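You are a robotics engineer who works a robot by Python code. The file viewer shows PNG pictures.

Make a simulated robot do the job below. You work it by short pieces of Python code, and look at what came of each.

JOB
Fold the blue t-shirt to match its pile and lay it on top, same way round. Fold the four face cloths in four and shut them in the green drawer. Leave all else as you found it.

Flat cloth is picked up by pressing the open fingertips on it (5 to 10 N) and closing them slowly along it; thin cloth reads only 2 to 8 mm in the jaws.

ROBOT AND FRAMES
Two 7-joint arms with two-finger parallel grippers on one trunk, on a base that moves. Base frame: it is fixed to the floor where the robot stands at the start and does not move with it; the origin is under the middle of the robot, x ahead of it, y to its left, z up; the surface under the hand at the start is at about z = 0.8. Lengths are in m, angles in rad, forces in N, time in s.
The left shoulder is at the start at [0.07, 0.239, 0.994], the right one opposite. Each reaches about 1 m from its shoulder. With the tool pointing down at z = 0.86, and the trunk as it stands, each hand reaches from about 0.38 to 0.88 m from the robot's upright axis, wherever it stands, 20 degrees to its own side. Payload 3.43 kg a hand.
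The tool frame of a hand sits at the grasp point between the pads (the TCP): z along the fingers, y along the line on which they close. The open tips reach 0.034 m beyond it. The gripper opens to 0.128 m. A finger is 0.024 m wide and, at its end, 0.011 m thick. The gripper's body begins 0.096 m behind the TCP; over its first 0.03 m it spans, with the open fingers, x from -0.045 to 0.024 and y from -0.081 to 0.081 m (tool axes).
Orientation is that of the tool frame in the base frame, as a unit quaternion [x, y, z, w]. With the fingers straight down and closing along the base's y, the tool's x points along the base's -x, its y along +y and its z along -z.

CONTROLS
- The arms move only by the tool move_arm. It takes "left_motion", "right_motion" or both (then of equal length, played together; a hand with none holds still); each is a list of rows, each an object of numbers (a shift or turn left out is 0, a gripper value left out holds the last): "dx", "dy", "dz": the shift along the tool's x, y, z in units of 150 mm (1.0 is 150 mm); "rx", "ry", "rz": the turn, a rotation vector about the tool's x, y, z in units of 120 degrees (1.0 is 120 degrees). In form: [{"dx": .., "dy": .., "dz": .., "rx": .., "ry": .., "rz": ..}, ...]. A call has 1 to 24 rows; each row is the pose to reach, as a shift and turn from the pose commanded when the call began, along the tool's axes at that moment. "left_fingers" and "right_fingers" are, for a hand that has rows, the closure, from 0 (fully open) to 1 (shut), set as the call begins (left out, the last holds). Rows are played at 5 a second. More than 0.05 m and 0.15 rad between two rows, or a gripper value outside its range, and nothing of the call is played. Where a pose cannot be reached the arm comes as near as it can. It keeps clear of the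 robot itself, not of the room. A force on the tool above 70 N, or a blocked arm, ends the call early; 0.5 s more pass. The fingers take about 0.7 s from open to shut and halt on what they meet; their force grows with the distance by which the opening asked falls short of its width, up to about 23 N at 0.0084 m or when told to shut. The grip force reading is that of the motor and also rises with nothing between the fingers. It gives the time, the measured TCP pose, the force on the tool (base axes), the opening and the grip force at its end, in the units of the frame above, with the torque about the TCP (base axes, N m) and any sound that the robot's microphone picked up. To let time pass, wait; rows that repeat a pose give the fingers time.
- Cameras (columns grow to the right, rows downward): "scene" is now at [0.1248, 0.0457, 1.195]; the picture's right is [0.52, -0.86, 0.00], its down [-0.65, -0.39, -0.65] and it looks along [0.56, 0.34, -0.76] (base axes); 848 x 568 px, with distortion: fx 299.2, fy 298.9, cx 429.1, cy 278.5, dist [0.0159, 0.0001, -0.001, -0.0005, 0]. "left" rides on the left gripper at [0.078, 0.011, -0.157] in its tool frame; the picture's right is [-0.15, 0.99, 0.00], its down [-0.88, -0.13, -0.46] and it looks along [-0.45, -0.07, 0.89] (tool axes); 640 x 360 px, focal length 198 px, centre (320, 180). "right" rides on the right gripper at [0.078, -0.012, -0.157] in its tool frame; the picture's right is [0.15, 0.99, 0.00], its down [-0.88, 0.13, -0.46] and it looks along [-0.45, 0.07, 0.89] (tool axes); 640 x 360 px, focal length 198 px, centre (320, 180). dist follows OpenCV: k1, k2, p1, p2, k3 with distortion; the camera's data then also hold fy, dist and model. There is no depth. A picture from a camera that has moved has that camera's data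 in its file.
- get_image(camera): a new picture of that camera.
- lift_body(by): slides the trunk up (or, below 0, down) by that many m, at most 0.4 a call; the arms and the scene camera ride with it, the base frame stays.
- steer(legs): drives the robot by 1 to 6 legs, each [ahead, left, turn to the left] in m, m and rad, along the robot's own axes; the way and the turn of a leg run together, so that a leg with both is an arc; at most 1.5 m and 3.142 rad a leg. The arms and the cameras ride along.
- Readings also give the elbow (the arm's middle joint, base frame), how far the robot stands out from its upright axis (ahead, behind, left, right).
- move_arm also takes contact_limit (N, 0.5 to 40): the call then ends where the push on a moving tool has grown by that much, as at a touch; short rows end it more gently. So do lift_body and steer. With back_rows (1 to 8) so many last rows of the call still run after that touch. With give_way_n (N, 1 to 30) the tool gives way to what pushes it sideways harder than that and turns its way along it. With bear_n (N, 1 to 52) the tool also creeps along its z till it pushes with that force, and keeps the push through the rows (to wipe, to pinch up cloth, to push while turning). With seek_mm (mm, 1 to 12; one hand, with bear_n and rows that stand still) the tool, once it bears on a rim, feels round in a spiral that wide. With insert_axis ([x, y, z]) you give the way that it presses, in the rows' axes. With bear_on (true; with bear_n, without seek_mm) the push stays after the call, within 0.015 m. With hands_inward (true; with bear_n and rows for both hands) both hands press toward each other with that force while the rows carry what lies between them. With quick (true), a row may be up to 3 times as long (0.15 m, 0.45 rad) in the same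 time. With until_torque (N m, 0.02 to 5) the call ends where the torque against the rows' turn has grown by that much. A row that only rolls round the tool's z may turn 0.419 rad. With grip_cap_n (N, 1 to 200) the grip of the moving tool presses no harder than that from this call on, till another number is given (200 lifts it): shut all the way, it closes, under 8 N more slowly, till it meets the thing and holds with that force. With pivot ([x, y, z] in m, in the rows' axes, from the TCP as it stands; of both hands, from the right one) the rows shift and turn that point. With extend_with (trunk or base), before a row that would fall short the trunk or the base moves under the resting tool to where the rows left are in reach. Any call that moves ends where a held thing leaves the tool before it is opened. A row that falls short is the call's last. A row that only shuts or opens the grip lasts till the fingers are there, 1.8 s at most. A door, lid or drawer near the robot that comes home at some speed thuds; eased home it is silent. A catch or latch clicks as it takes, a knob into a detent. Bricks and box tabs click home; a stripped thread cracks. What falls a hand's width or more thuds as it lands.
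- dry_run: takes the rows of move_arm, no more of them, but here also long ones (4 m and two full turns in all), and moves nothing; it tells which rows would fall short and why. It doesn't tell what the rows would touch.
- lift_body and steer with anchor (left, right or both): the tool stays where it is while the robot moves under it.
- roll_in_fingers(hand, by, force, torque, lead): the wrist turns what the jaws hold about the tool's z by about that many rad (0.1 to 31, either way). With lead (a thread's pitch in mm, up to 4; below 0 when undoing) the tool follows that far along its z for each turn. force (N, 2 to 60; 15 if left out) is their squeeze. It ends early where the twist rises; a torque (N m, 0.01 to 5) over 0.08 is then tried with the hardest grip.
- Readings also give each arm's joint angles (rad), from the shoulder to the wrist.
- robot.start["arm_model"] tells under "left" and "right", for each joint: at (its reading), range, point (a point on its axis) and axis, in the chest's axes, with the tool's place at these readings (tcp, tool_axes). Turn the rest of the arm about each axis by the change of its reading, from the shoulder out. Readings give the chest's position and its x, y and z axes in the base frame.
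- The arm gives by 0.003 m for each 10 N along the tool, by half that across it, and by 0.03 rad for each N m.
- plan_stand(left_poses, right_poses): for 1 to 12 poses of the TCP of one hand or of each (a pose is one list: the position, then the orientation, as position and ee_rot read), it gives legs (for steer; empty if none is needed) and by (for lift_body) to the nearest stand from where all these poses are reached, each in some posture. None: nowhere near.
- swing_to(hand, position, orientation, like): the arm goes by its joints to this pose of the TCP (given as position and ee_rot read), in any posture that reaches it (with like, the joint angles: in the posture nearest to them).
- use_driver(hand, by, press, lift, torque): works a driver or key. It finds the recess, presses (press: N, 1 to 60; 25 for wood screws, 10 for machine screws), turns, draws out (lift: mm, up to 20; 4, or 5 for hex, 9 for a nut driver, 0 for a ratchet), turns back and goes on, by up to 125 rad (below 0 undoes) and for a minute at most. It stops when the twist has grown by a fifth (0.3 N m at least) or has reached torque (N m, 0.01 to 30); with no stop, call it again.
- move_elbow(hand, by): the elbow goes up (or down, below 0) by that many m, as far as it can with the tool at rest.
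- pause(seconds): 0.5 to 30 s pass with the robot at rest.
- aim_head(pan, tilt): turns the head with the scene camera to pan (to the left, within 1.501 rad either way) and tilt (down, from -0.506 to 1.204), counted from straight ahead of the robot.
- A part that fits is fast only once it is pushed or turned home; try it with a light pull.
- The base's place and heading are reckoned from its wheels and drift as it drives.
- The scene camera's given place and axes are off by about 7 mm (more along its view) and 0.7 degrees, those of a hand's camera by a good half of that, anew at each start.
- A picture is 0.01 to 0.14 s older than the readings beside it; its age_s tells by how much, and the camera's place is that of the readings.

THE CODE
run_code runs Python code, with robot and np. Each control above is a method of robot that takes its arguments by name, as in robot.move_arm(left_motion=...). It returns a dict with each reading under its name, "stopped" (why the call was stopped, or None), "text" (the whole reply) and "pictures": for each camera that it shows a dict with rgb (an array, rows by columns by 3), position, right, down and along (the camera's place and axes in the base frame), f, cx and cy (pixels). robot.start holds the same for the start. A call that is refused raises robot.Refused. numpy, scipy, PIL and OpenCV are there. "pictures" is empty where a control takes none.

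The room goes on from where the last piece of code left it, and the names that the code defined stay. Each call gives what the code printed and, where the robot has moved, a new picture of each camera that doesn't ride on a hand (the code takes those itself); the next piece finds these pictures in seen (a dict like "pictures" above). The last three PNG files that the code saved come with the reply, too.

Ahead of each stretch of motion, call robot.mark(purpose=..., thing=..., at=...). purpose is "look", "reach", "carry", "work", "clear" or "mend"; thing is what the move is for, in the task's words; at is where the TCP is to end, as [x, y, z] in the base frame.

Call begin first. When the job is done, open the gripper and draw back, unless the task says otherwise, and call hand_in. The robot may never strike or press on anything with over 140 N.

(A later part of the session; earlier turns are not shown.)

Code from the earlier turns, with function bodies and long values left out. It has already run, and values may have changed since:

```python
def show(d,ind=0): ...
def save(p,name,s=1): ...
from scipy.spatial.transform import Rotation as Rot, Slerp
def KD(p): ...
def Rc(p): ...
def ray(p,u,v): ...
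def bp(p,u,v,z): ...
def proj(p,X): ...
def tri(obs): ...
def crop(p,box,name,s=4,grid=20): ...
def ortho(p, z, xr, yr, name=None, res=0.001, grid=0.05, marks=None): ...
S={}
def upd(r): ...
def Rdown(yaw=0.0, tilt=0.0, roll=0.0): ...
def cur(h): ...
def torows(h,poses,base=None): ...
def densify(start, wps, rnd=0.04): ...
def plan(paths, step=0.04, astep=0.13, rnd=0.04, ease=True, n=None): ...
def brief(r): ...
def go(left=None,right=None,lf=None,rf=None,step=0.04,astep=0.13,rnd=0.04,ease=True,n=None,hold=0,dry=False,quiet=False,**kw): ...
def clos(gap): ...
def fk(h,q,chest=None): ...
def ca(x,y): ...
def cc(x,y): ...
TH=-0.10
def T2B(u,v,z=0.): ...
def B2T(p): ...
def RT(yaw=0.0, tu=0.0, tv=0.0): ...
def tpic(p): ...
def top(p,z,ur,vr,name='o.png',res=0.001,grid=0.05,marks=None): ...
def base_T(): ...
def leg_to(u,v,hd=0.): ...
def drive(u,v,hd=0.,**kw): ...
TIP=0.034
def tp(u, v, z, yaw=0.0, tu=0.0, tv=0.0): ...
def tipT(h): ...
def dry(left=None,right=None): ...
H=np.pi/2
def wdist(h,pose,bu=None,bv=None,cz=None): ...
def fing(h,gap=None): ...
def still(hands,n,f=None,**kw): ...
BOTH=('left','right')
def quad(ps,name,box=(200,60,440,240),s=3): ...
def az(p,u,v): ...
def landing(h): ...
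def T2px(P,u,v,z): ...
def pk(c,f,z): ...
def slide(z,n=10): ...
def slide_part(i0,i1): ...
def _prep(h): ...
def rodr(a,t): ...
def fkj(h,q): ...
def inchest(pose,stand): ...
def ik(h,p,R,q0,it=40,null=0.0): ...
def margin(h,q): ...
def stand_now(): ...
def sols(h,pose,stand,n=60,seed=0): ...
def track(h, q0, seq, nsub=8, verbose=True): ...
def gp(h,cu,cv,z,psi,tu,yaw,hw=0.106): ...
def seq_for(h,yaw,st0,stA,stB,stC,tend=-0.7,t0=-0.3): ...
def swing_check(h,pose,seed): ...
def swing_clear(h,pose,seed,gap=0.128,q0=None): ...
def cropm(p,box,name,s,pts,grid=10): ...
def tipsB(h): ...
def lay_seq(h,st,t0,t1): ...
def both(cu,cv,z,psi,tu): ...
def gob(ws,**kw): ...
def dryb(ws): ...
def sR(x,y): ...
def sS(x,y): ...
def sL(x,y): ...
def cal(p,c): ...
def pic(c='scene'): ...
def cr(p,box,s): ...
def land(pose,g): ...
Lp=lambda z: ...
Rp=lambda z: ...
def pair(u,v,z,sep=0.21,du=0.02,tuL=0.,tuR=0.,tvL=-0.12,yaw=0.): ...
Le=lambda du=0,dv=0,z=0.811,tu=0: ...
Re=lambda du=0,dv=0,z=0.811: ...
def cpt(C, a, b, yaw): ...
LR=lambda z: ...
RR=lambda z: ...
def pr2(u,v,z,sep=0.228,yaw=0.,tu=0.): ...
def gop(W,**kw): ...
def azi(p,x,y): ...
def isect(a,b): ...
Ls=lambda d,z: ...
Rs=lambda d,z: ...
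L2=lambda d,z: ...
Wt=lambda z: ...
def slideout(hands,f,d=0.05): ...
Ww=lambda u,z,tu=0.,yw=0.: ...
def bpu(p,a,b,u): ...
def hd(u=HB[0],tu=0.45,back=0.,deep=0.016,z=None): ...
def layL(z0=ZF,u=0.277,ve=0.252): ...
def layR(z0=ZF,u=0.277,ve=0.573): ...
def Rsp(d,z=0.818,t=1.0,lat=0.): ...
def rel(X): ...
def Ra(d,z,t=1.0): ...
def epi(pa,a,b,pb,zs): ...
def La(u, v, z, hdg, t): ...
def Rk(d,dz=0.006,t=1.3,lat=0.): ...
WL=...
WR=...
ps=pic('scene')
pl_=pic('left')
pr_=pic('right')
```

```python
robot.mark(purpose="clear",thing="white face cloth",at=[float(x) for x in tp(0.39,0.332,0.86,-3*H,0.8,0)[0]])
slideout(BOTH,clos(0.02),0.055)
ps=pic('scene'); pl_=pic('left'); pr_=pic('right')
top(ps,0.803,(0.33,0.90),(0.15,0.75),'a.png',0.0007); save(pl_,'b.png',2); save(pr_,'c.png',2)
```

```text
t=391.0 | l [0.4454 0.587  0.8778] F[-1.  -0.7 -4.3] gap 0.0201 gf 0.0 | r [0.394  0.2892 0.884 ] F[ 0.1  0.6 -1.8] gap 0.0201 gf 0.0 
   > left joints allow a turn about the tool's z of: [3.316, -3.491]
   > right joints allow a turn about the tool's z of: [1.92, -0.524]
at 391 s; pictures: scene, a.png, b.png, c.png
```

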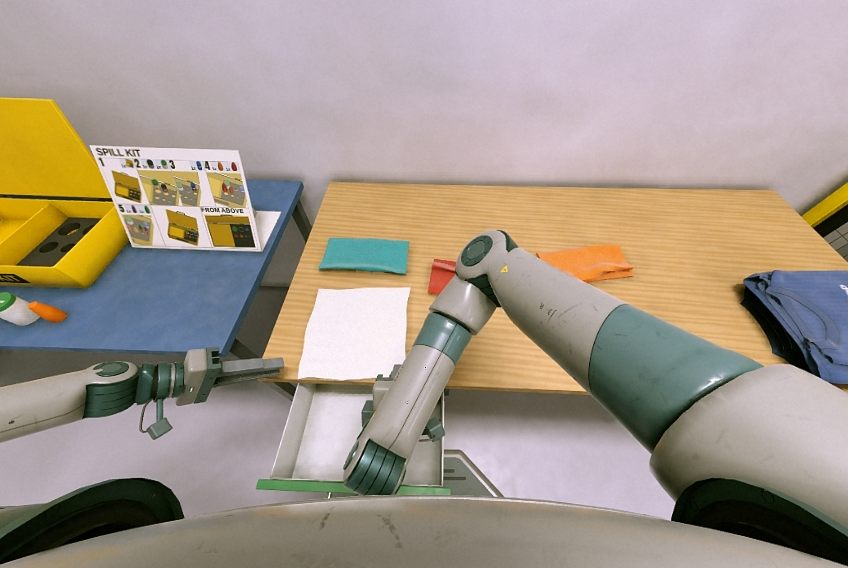

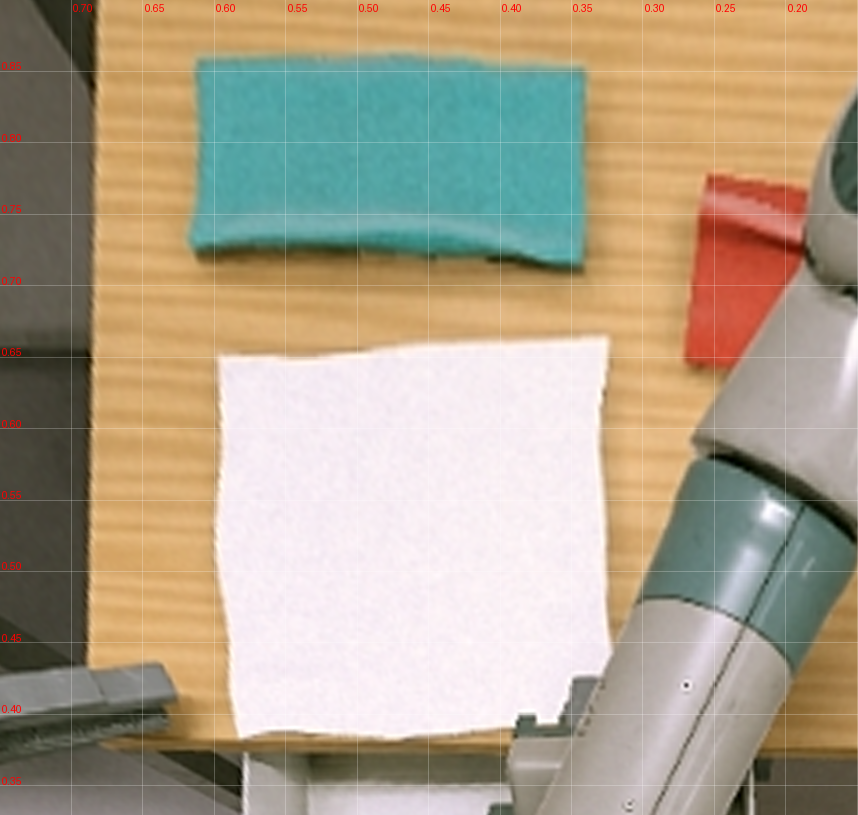

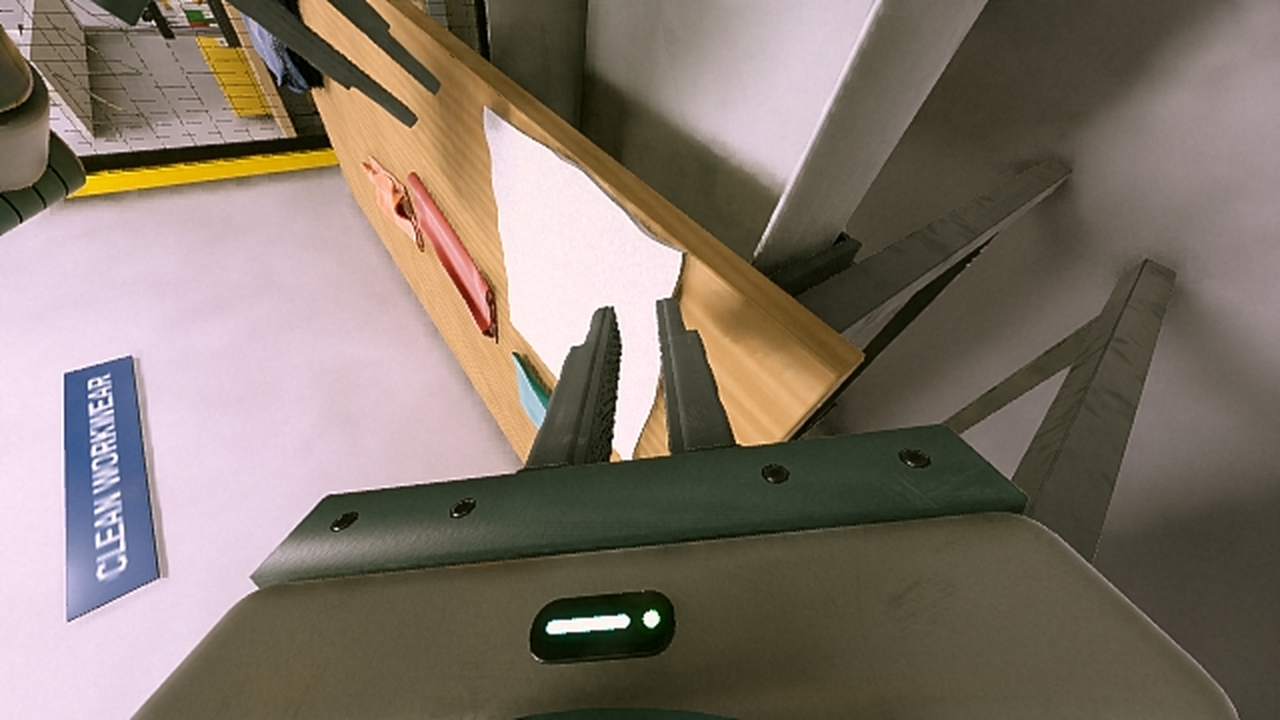

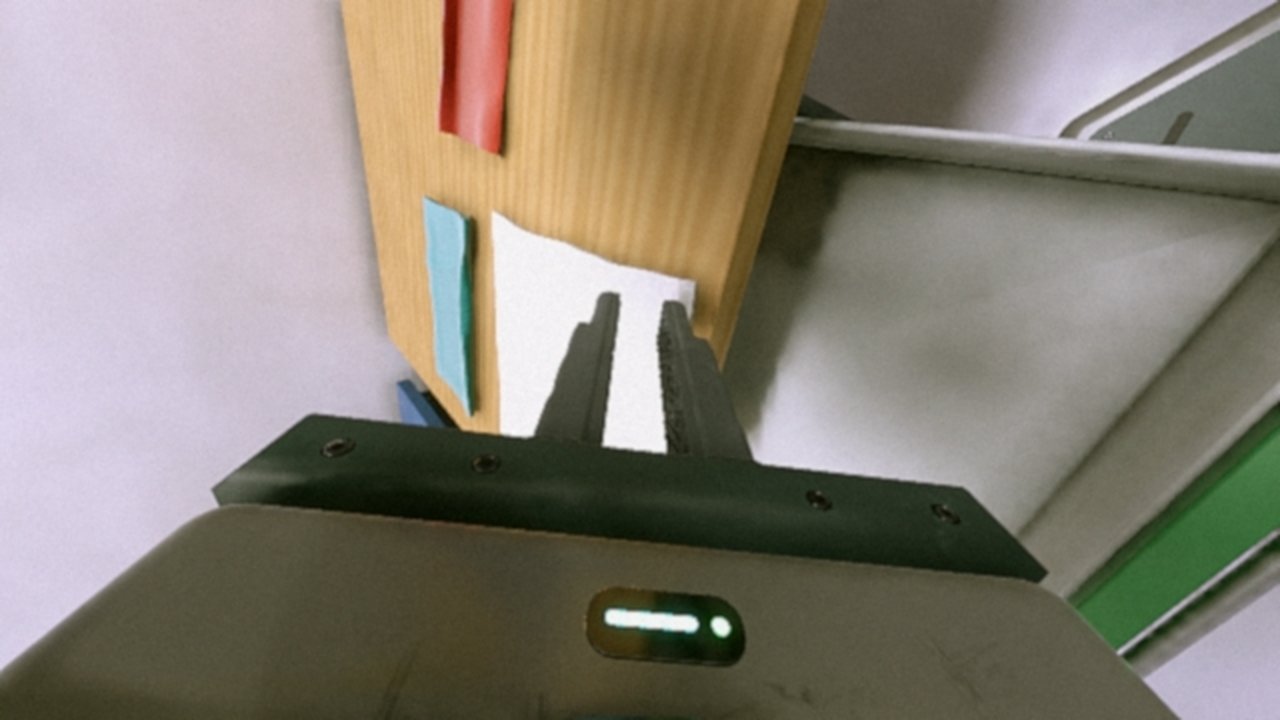

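```python
CW=(0.522,0.456); YW=H+0.045
def prA(C,a,z,sep,yaw,tu=0.):
    c=cpt(C,a,0,yaw); return pr2(c[0],c[1],z,sep,yaw,tu)
A1=(tp(0.40,0.53,0.885,0.25,0.2,-0.4),tp(0.52,0.36,0.90,-2.5*H,0.35,0.05))
A2=prA(CW,0,0.86,0.235,YW); A3=prA(CW,0,0.807,0.235,YW)
LAY=[prA(CW,0,0.945,0.235,YW),prA(CW,-0.02,0.913,0.235,YW,0.1),prA(CW,-0.075,0.868,0.235,YW,0.4),prA(CW,-0.14,0.822,0.235,YW,0.7)]
r=gop([A1,A2,A3],dry=True)
r=gop([A1,A2,A3]+LAY,dry=True)
print(S['right_joint angles'],S['left_joint angles'])
```

```text
dry 16 rows: every row is in reach
dry 25 rows: every row is in reach
[1.127, -0.262, -2.327, 2.089, 0.478, -2.012, 1.037] [0.038, 1.456, -0.983, 1.963, 2.704, -0.295, -0.44]
at 391 s; pictures: scene
```

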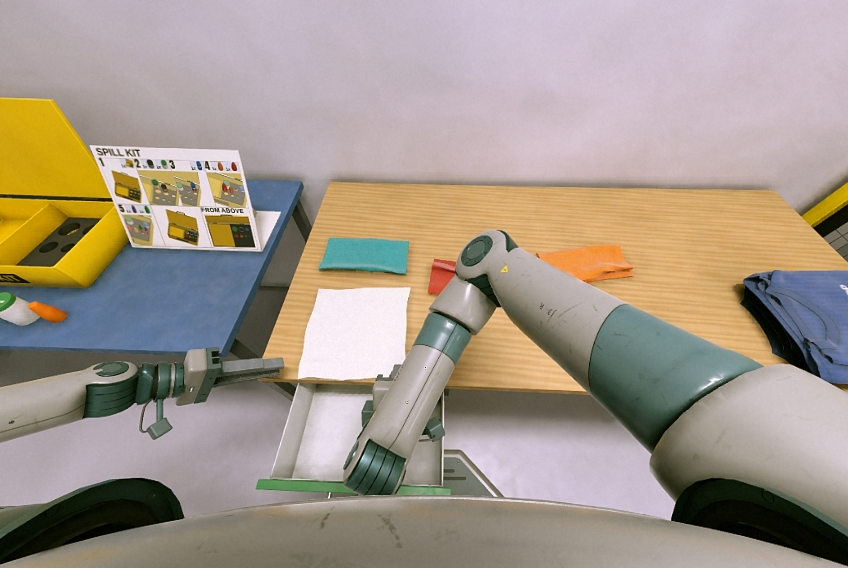

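```python
robot.mark(purpose="reach",thing="white face cloth",at=[float(x) for x in A3[0][0]])
A2=prA(CW,0,0.835,0.235,YW)
gop([A1,prA(CW,0,0.87,0.235,YW),A2],lf=clos(0.042),rf=clos(0.042))
ps=pic('scene'); pl_=pic('left'); pr_=pic('right')
mk=land(A3[0],0.042)+land(A3[1],0.042)
top(ps,0.803,(0.33,0.75),(0.25,0.67),'a.png',0.0005,marks=mk); top(pl_,0.803,(0.33,0.75),(0.25,0.67),'b.png',0.0005,marks=mk); top(pr_,0.803,(0.33,0.75),(0.25,0.67),'c.png',0.0005,marks=mk)
```

```text
t=395.7 | l [0.4482 0.4077 0.8691] F[-0.3 -0.1  0.3] gap 0.0420 gf 0.2 | r [0.6824 0.3952 0.8695] F[ 0.   0.2 -0.2] gap 0.0420 gf 0.1 
   > left joints allow a turn about the tool's z of: [5.061, -1.92]
   > right joints allow a turn about the tool's z of: [5.061, -0.873]
at 396 s; pictures: scene, a.png, b.png, c.png
```

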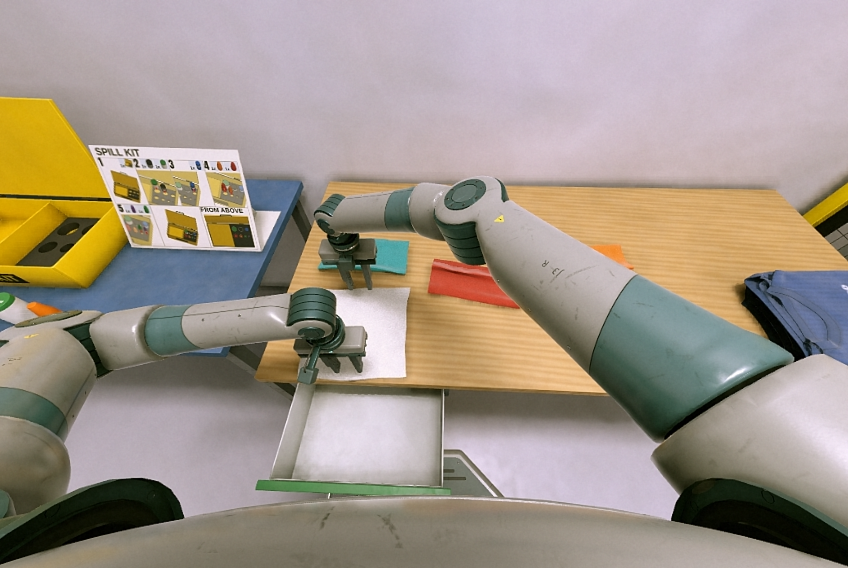

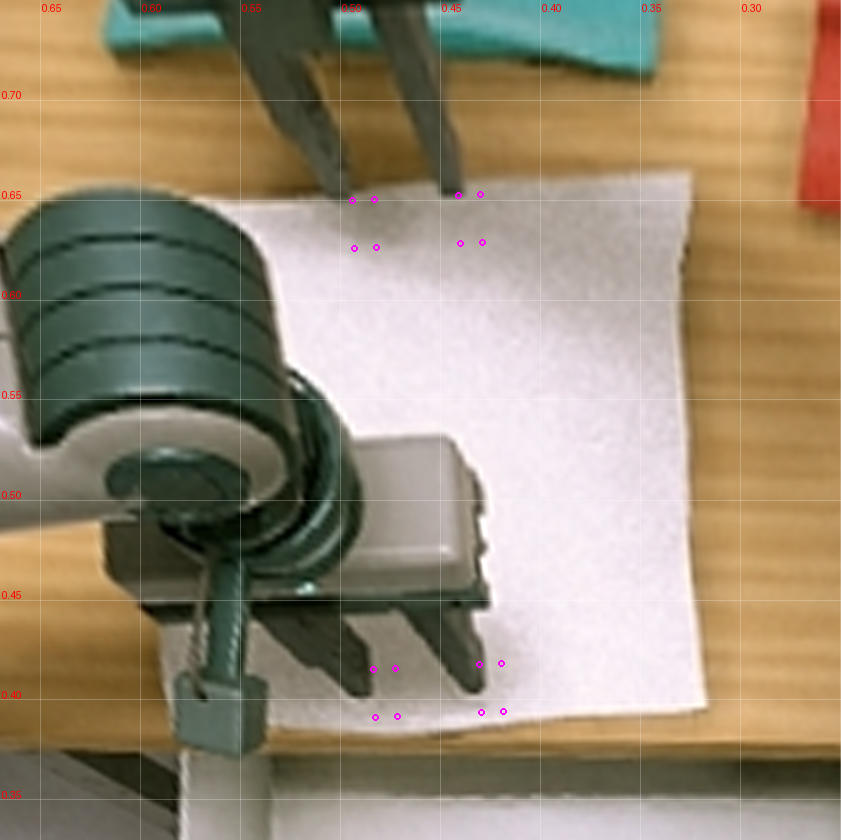

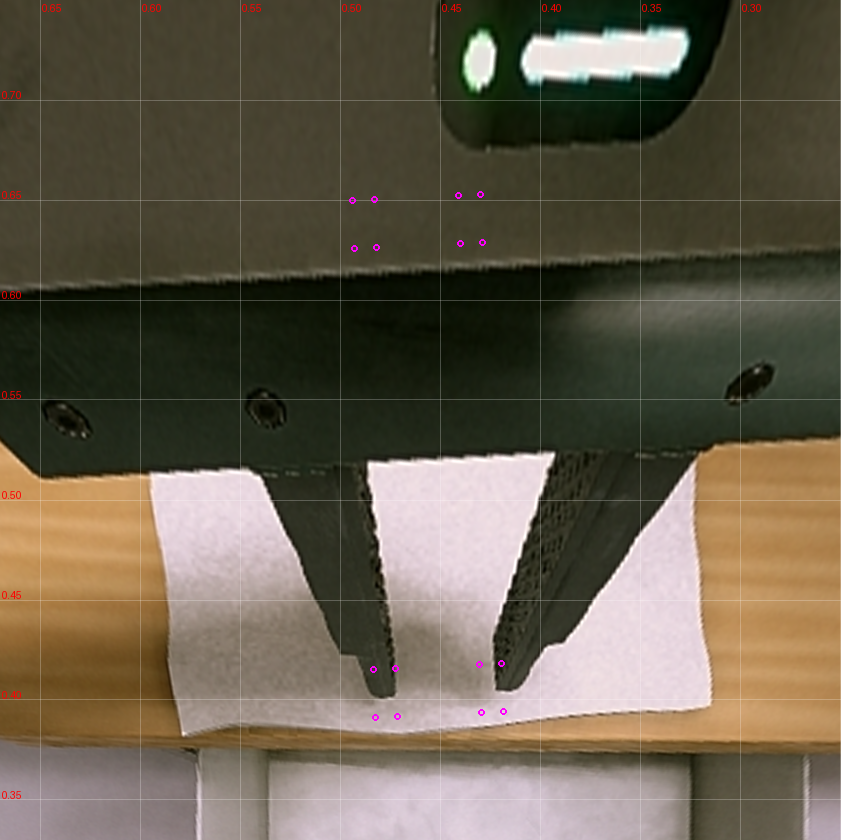

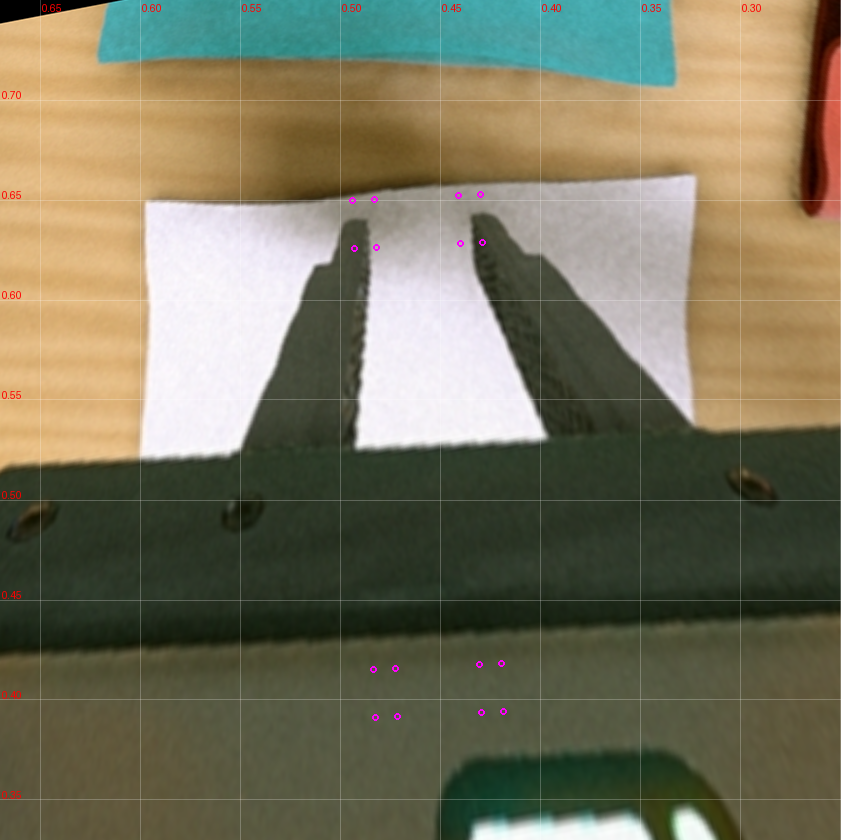

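```python
CW=(0.521,0.4555)
gop([prA(CW,0,0.807,0.235,YW)],step=0.015)
robot.mark(purpose="work",thing="white face cloth",at=[float(x) for x in prA(CW,0,0.804,0.235,YW)[0][0]])
still(BOTH,3,bear_n=7)
still(BOTH,5,f=1.0,bear_n=7,grip_cap_n=7)
print(tipT('left'),tipT('right'))
ps=pic('scene'); pl_=pic('left'); pr_=pic('right')
crop(pl_,(220,60,420,240),'b.png',4,20); crop(pr_,(220,60,420,240),'c.png',4,20)
```

```text
t=397.2 | l [0.4467 0.4074 0.8411] F[-0.6 -0.2  0.1] gap 0.0420 gf 0.1 | r [0.6812 0.3943 0.8407] F[-0.6  0.   0. ] gap 0.0420 gf 0.0 
   > left joints allow a turn about the tool's z of: [5.061, -2.094]
   > right joints allow a turn about the tool's z of: [5.061, -0.873]
t=398.2 | l [0.4465 0.407  0.8385] F[0.1 0.6 8. ] gap 0.0420 gf 0.0 | r [0.6809 0.3941 0.8377] F[-1.  -0.8  7.8] gap 0.0420 gf 0.1 
   > left joints allow a turn about the tool's z of: [5.061, -2.269]
   > right joints allow a turn about the tool's z of: [5.061, -0.873]
t=402.1 | l [0.4466 0.4071 0.8385] F[0.8 0.7 5.6] gap 0.0054 gf 7.2 | r [0.681  0.3949 0.8377] F[-1.2  0.3  7.5] gap 0.0057 gf 7.8 
   > left joints allow a turn about the tool's z of: [5.061, -2.269]
   > right joints allow a turn about the tool's z of: [5.061, -0.873]
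[0.4037 0.4499 0.8045] [0.638  0.4608 0.8037]
at 402 s; pictures: scene, b.png, c.png
```

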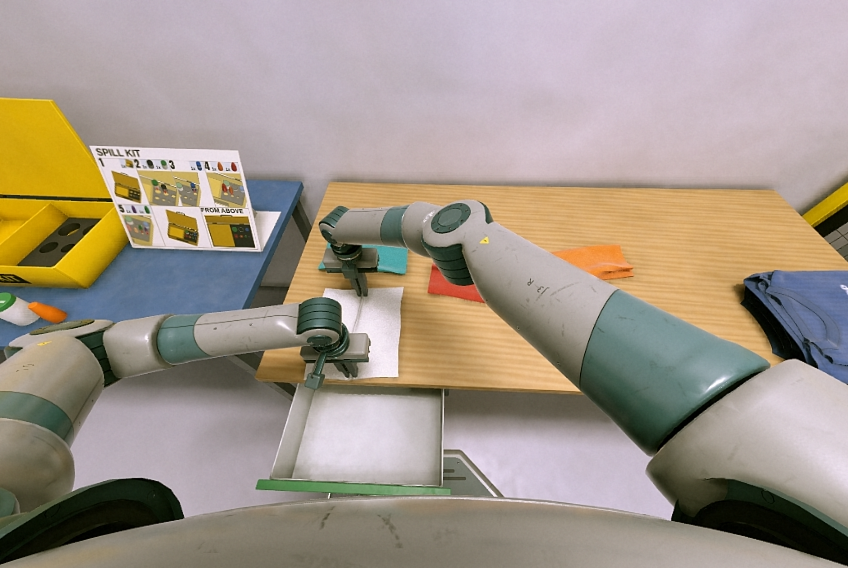

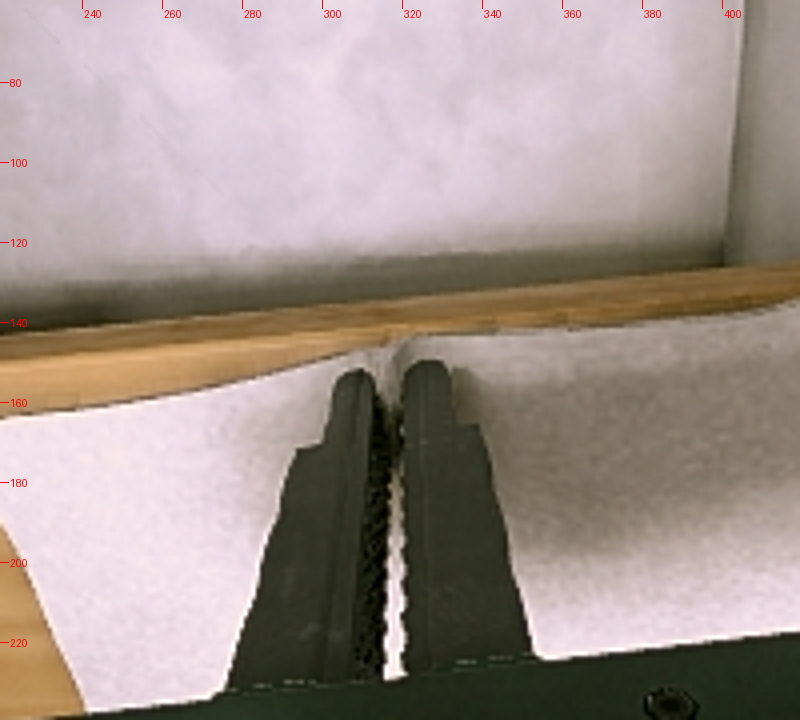

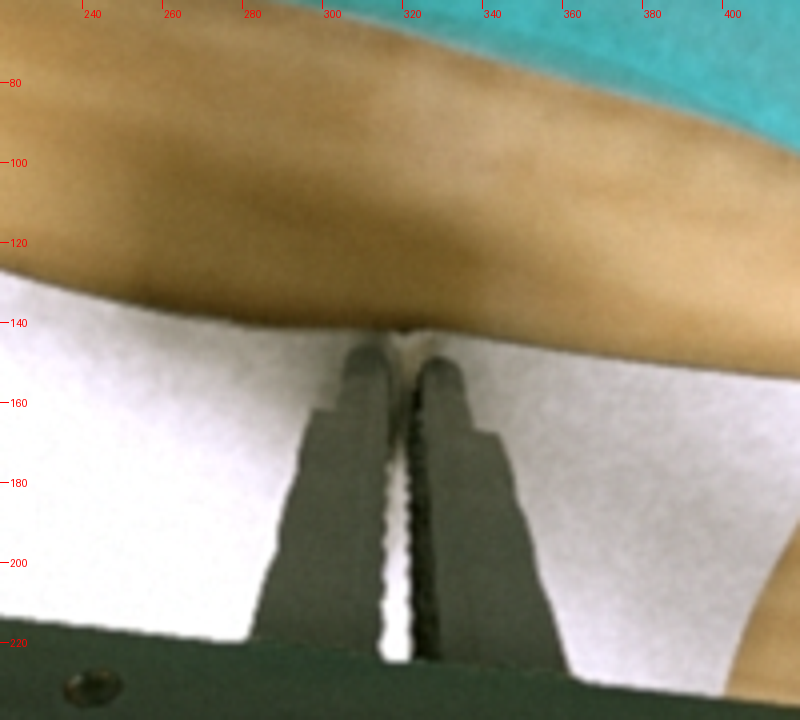

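```python
CW2=(0.533,0.456)
robot.mark(purpose="work",thing="white face cloth",at=[float(x) for x in prA(CW2,0,0.945,0.235,YW)[0][0]])
gop([prA(CW,0,0.87,0.235,YW),prA(CW2,0,0.945,0.235,YW)],lf=1,rf=1,grip_cap_n=200,step=0.03)
ps=pic('scene'); pl_=pic('left'); pr_=pic('right')
crop(ps,(260,220,460,400),'a.png',5,20); crop(pl_,(220,60,420,240),'b.png',4,20); crop(pr_,(220,60,420,240),'c.png',4,20)
```

```text
t=403.9 | l [0.459  0.408  0.9765] F[ 0.3 -0.2 -0.9] gap 0.0045 gf 23.2 | r [0.693  0.3934 0.9762] F[-0.6  0.2 -0.8] gap 0.0048 gf 22.9 
   > left joints allow a turn about the tool's z of: [4.712, -1.571]
   > right joints allow a turn about the tool's z of: [5.061, -0.873]
at 404 s; pictures: scene, a.png, b.png, c.png
```

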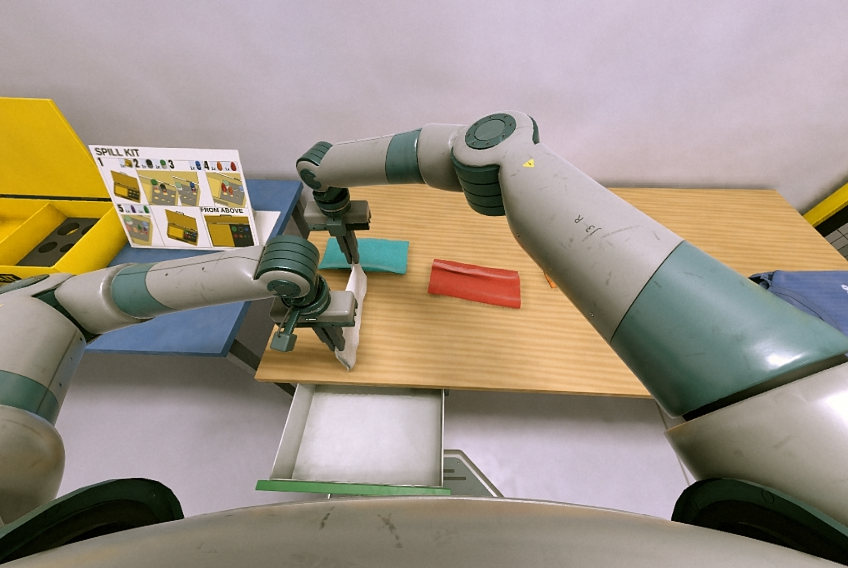

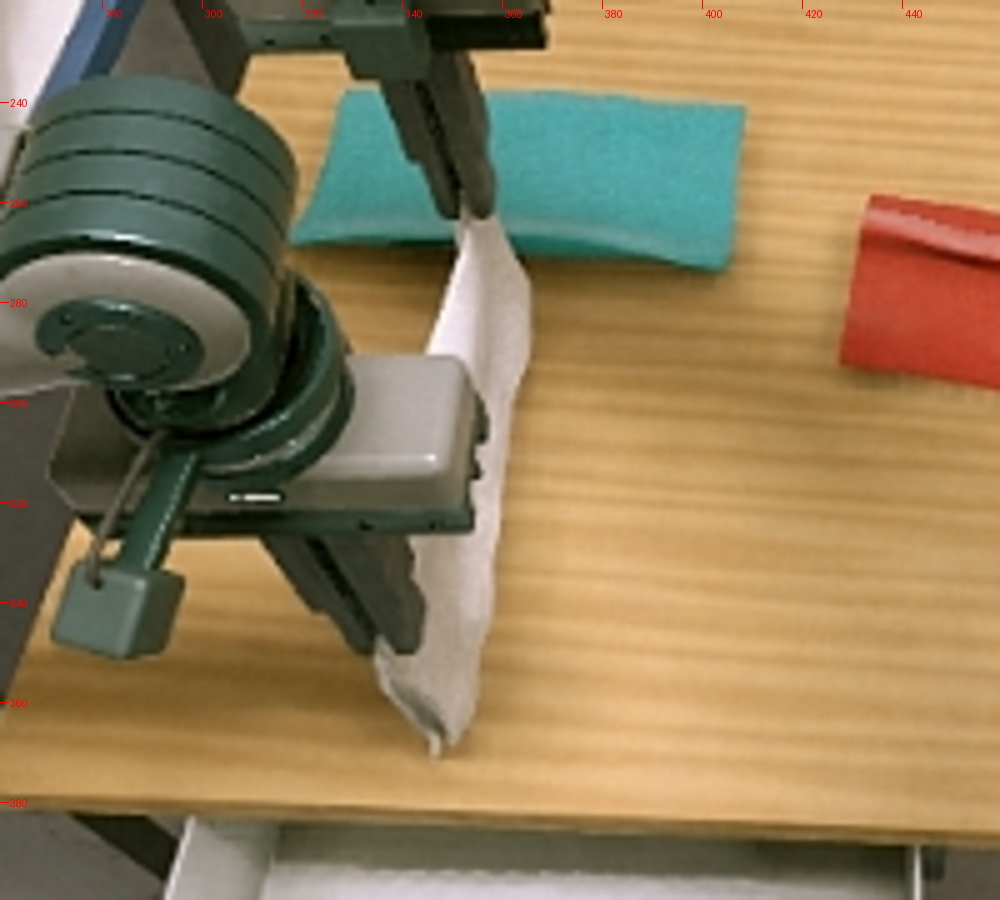

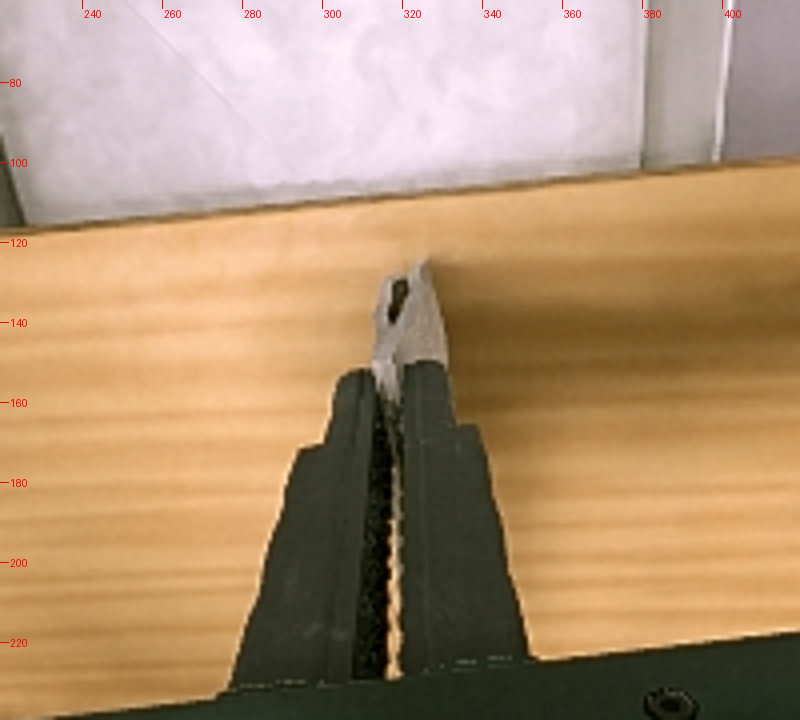

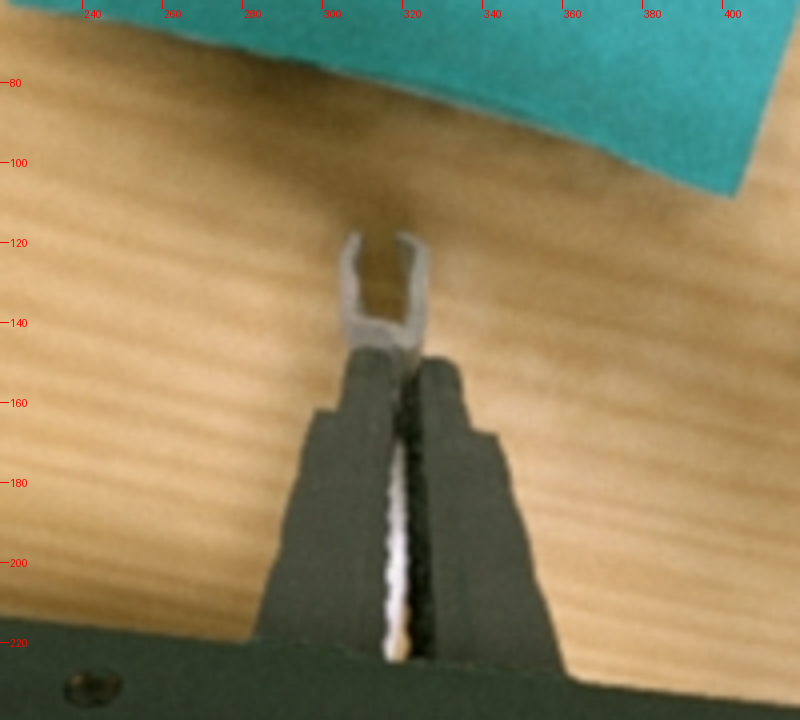

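```python
LAY=[prA(CW2,-0.02,0.916,0.235,YW,0.18),prA(CW2,-0.075,0.868,0.235,YW,0.45),prA(CW2,-0.14,0.822,0.235,YW,0.7)]
r=gop(LAY,dry=True)
if 'every row' in r['text']:
    robot.mark(purpose="work",thing="white face cloth",at=[float(x) for x in LAY[-1][0][0]])
    gop(LAY,step=0.022)
    ps=pic('scene'); pl_=pic('left'); pr_=pic('right')
    top(ps,0.806,(0.33,0.75),(0.2,0.62),'a.png',0.0005); save(pl_,'b.png',2); save(pr_,'c.png',2)
```

```text
dry 7 rows: every row is in reach
t=409.6 | l [0.4486 0.2449 0.8478] F[ 1.6 -0.8  0.4] gap 0.0045 gf 23.2 | r [0.6844 0.2332 0.8471] F[-1.7  0.1  0.6] gap 0.0045 gf 23.1 
   > left joints allow a turn about the tool's z of: [4.887, -1.047]
   > right joints allow a turn about the tool's z of: [6.109, -0.349]
at 410 s; pictures: scene, a.png, b.png, c.png
```

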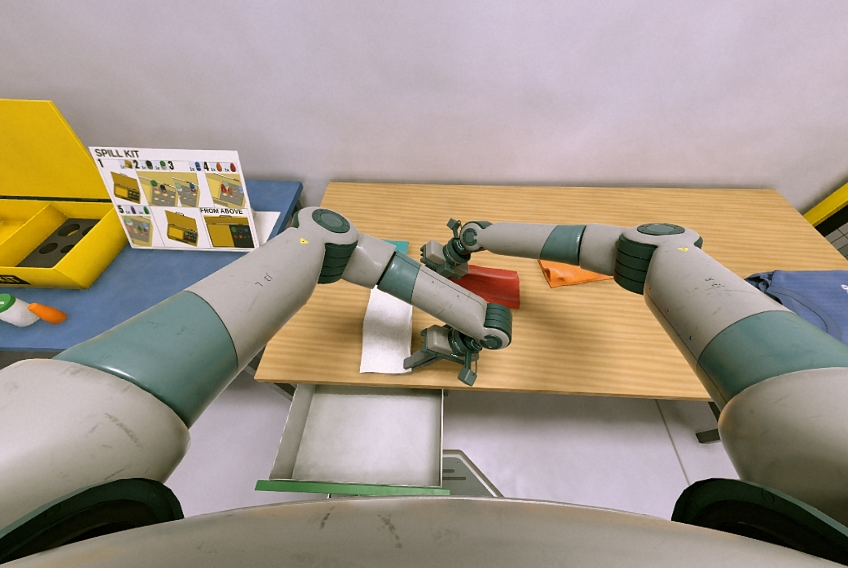

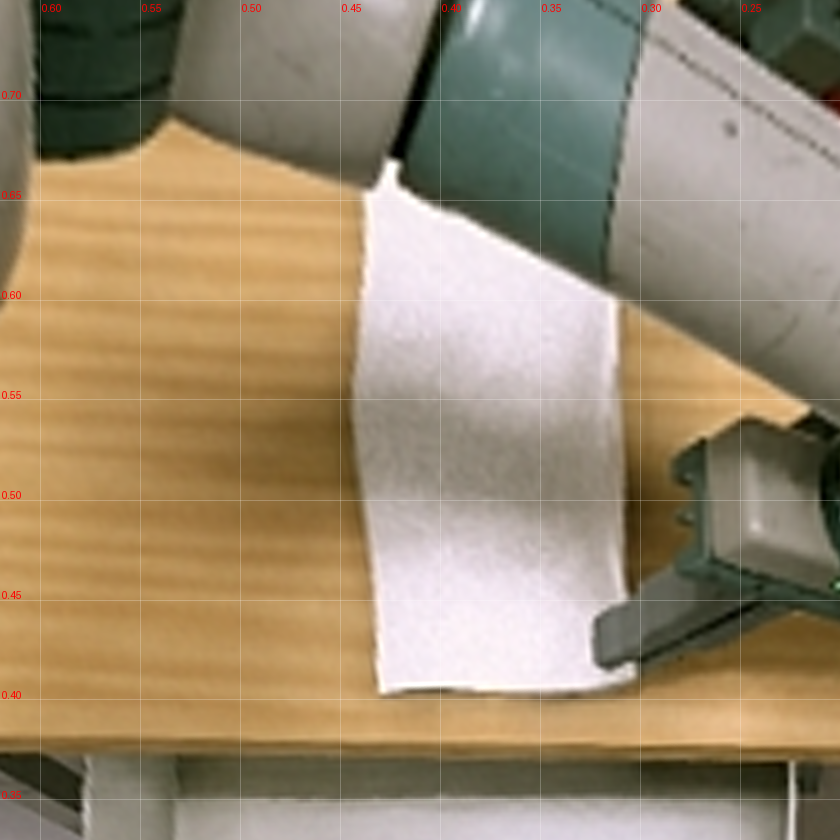

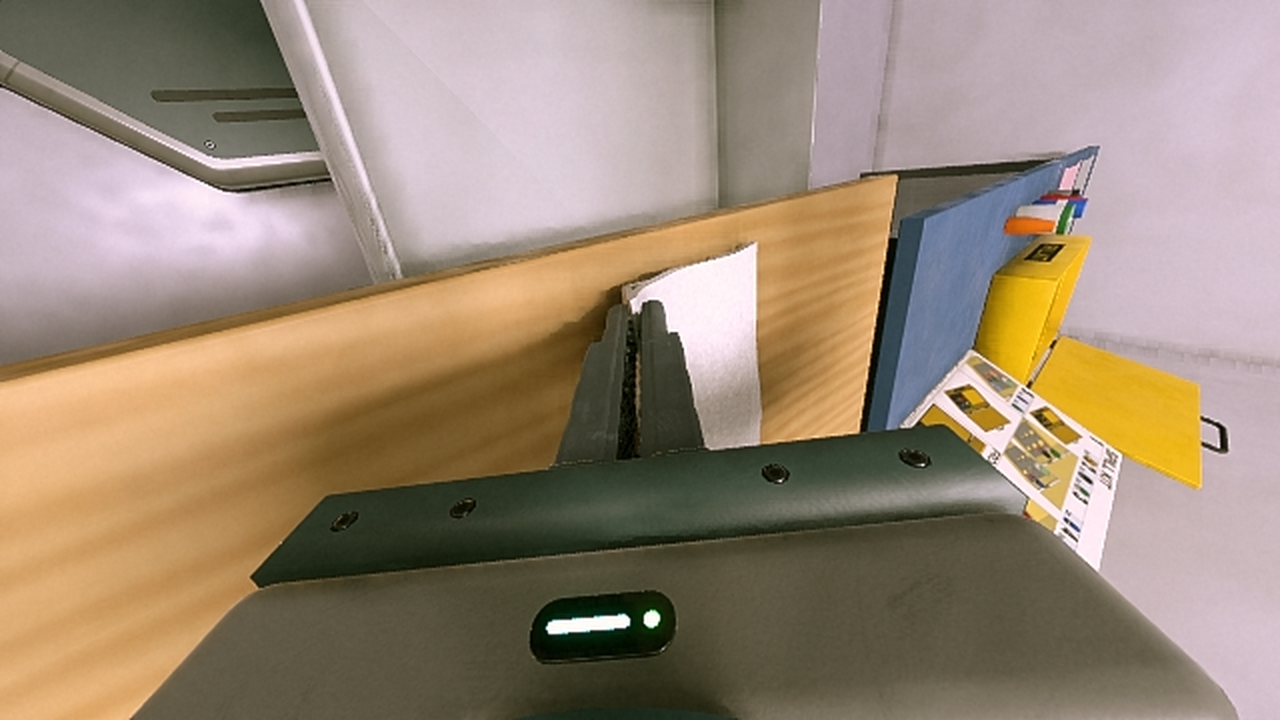

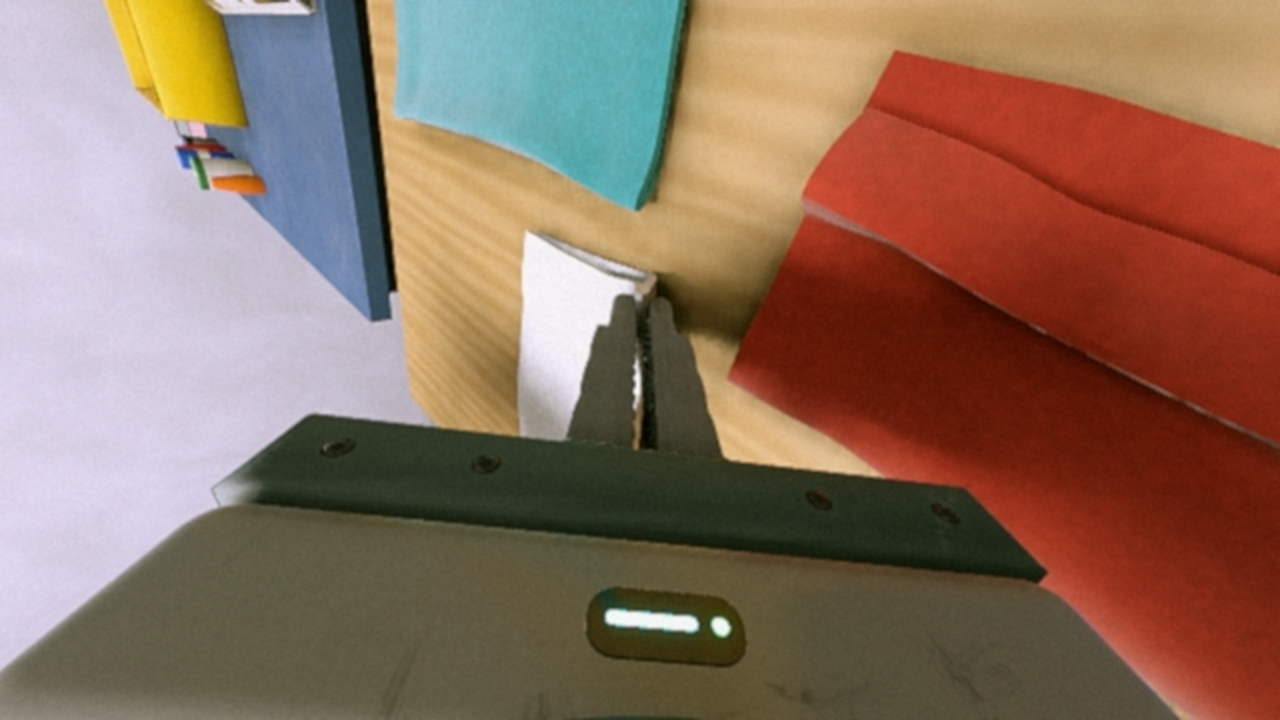

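```python
robot.mark(purpose="clear",thing="white face cloth",at=[float(x) for x in prA(CW2,-0.17,0.856,0.235,YW,0.7)[0][0]])
slideout(BOTH,clos(0.026),0.045)
ps=pic('scene'); pl_=pic('left'); pr_=pic('right')
top(ps,0.806,(0.33,0.75),(0.2,0.62),'a.png',0.0005); top(pl_,0.806,(0.33,0.75),(0.2,0.62),'b.png',0.0005); save(pr_,'c.png',2)
prR=pr_
```

```text
t=411.3 | l [0.4473 0.2165 0.8819] F[ 0.7 -0.8 -0.3] gap 0.0255 gf 0.0 | r [0.6827 0.2045 0.882 ] F[-1.7  0.2  0.2] gap 0.0255 gf 0.0 
   > left joints allow a turn about the tool's z of: [4.887, -1.047]
   > right joints allow a turn about the tool's z of: [6.109, -0.524]
at 411 s; pictures: scene, a.png, b.png, c.png
```

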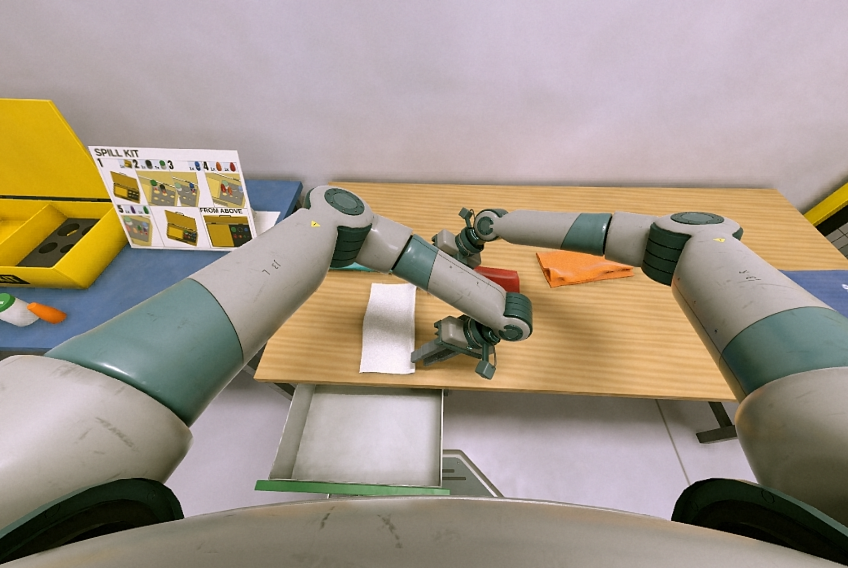

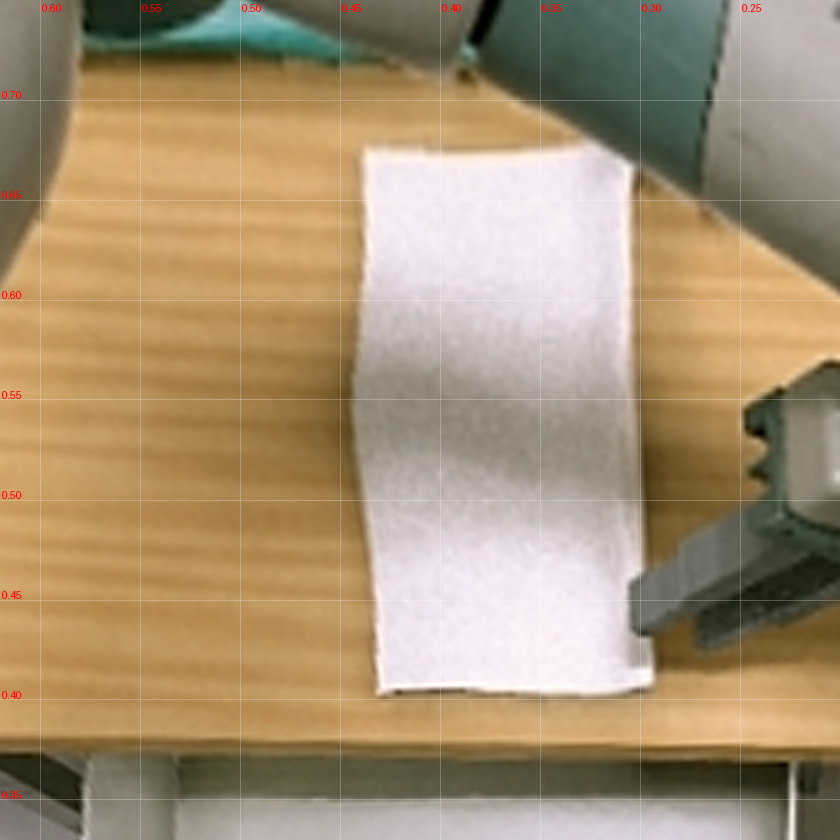

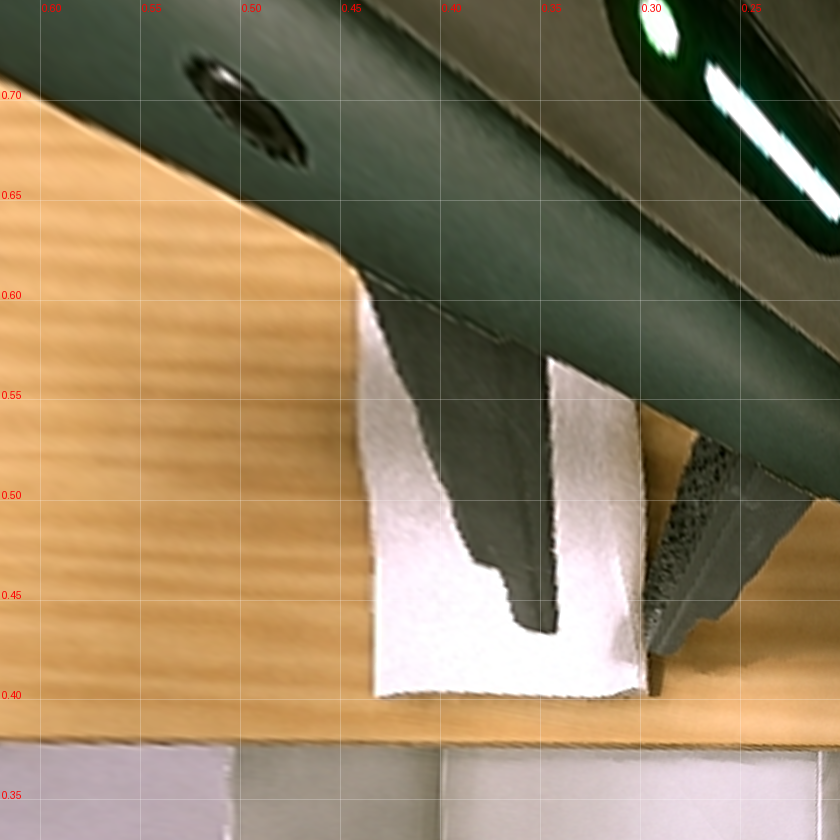

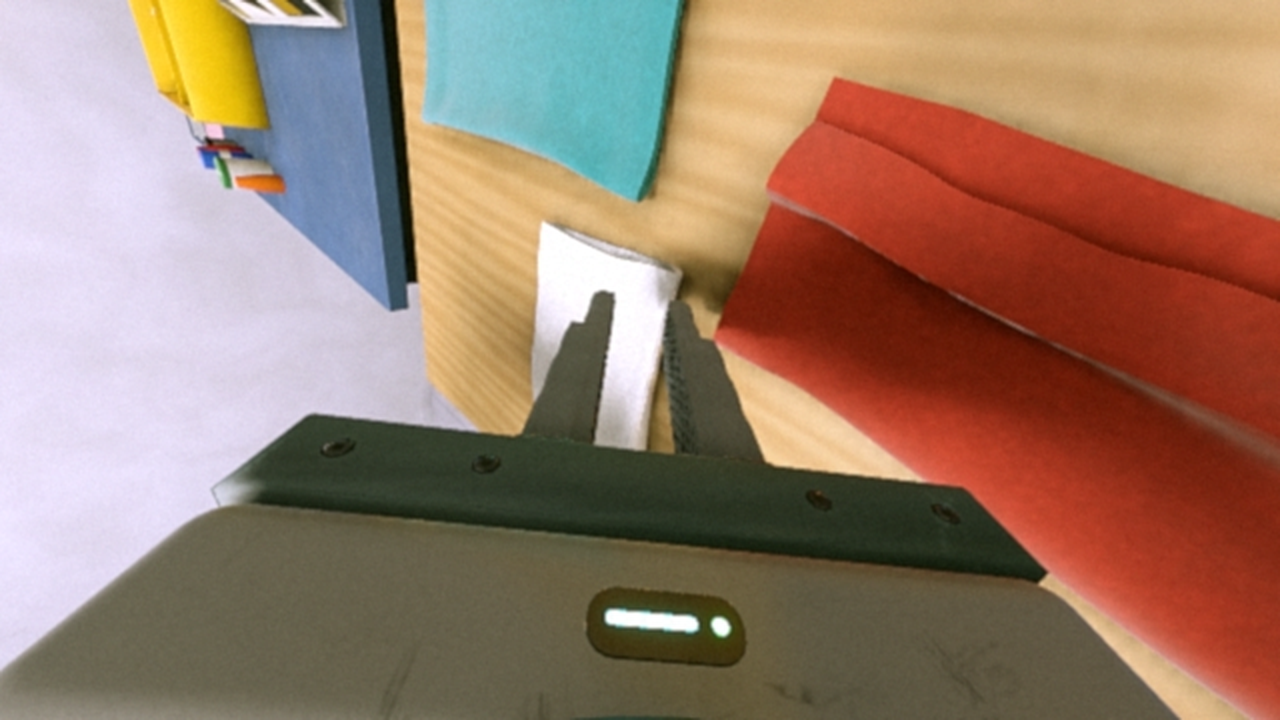

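```python
def pr3(C,a,z,sep,yaw,tu=0.,lean=0.13):
    out=[]
    for s,y0 in((1,-H),(-1,-3*H)):
        c=cpt(C,a,s*sep/2,yaw)
        R=Rot.from_euler('z',TH)*Rot.from_euler('z',yaw)*Rot.from_rotvec([0,-tu,0])*Rot.from_rotvec([-s*lean,0,0])*Rot.from_euler('z',y0)*Rot.from_quat([0,1,0,0])
        out.append((T2B(c[0],c[1],z)-R.apply([0,0,TIP]),R))
    return tuple(out)
C2=(0.538,0.373); Y2=0.035; SEP=0.102
x=pr3(C2,0,0.81,SEP,Y2); print([np.round((Rot.from_euler('z',-TH)*q[1]).apply([0,0,1]),3) for q in x])
B1=(tp(0.44,0.36,0.885,-0.6,0.0,0.2),tp(0.62,0.285,0.885,-2*H-0.6,0.0,0.45))
for lean in(0.08,0.13,0.2):
    W=[B1,pr3(C2,0,0.875,SEP+0.02,Y2+0.1,0,lean),pr3(C2,0,0.84,SEP,Y2,0,lean)]
    r=gop(W,dry=True)
    r=gop(W+[pr3(C2,0,0.81,SEP,Y2,0,lean),pr3(C2,0,0.945,SEP,Y2,0,lean),pr3(C2,-0.1,0.868,SEP,Y2,0.4,lean),pr3(C2,-0.17,0.822,SEP,Y2,0.7,lean)],dry=True)
```

```text
[array([ 0.005, -0.13 , -0.992]), array([-0.005,  0.13 , -0.992])]
dry 16 rows: every row is in reach
dry 25 rows: every row is in reach
dry 15 rows: every row is in reach
dry 25 rows: every row is in reach
dry 16 rows: every row is in reach
dry 25 rows: every row is in reach
at 411 s; pictures: scene
```

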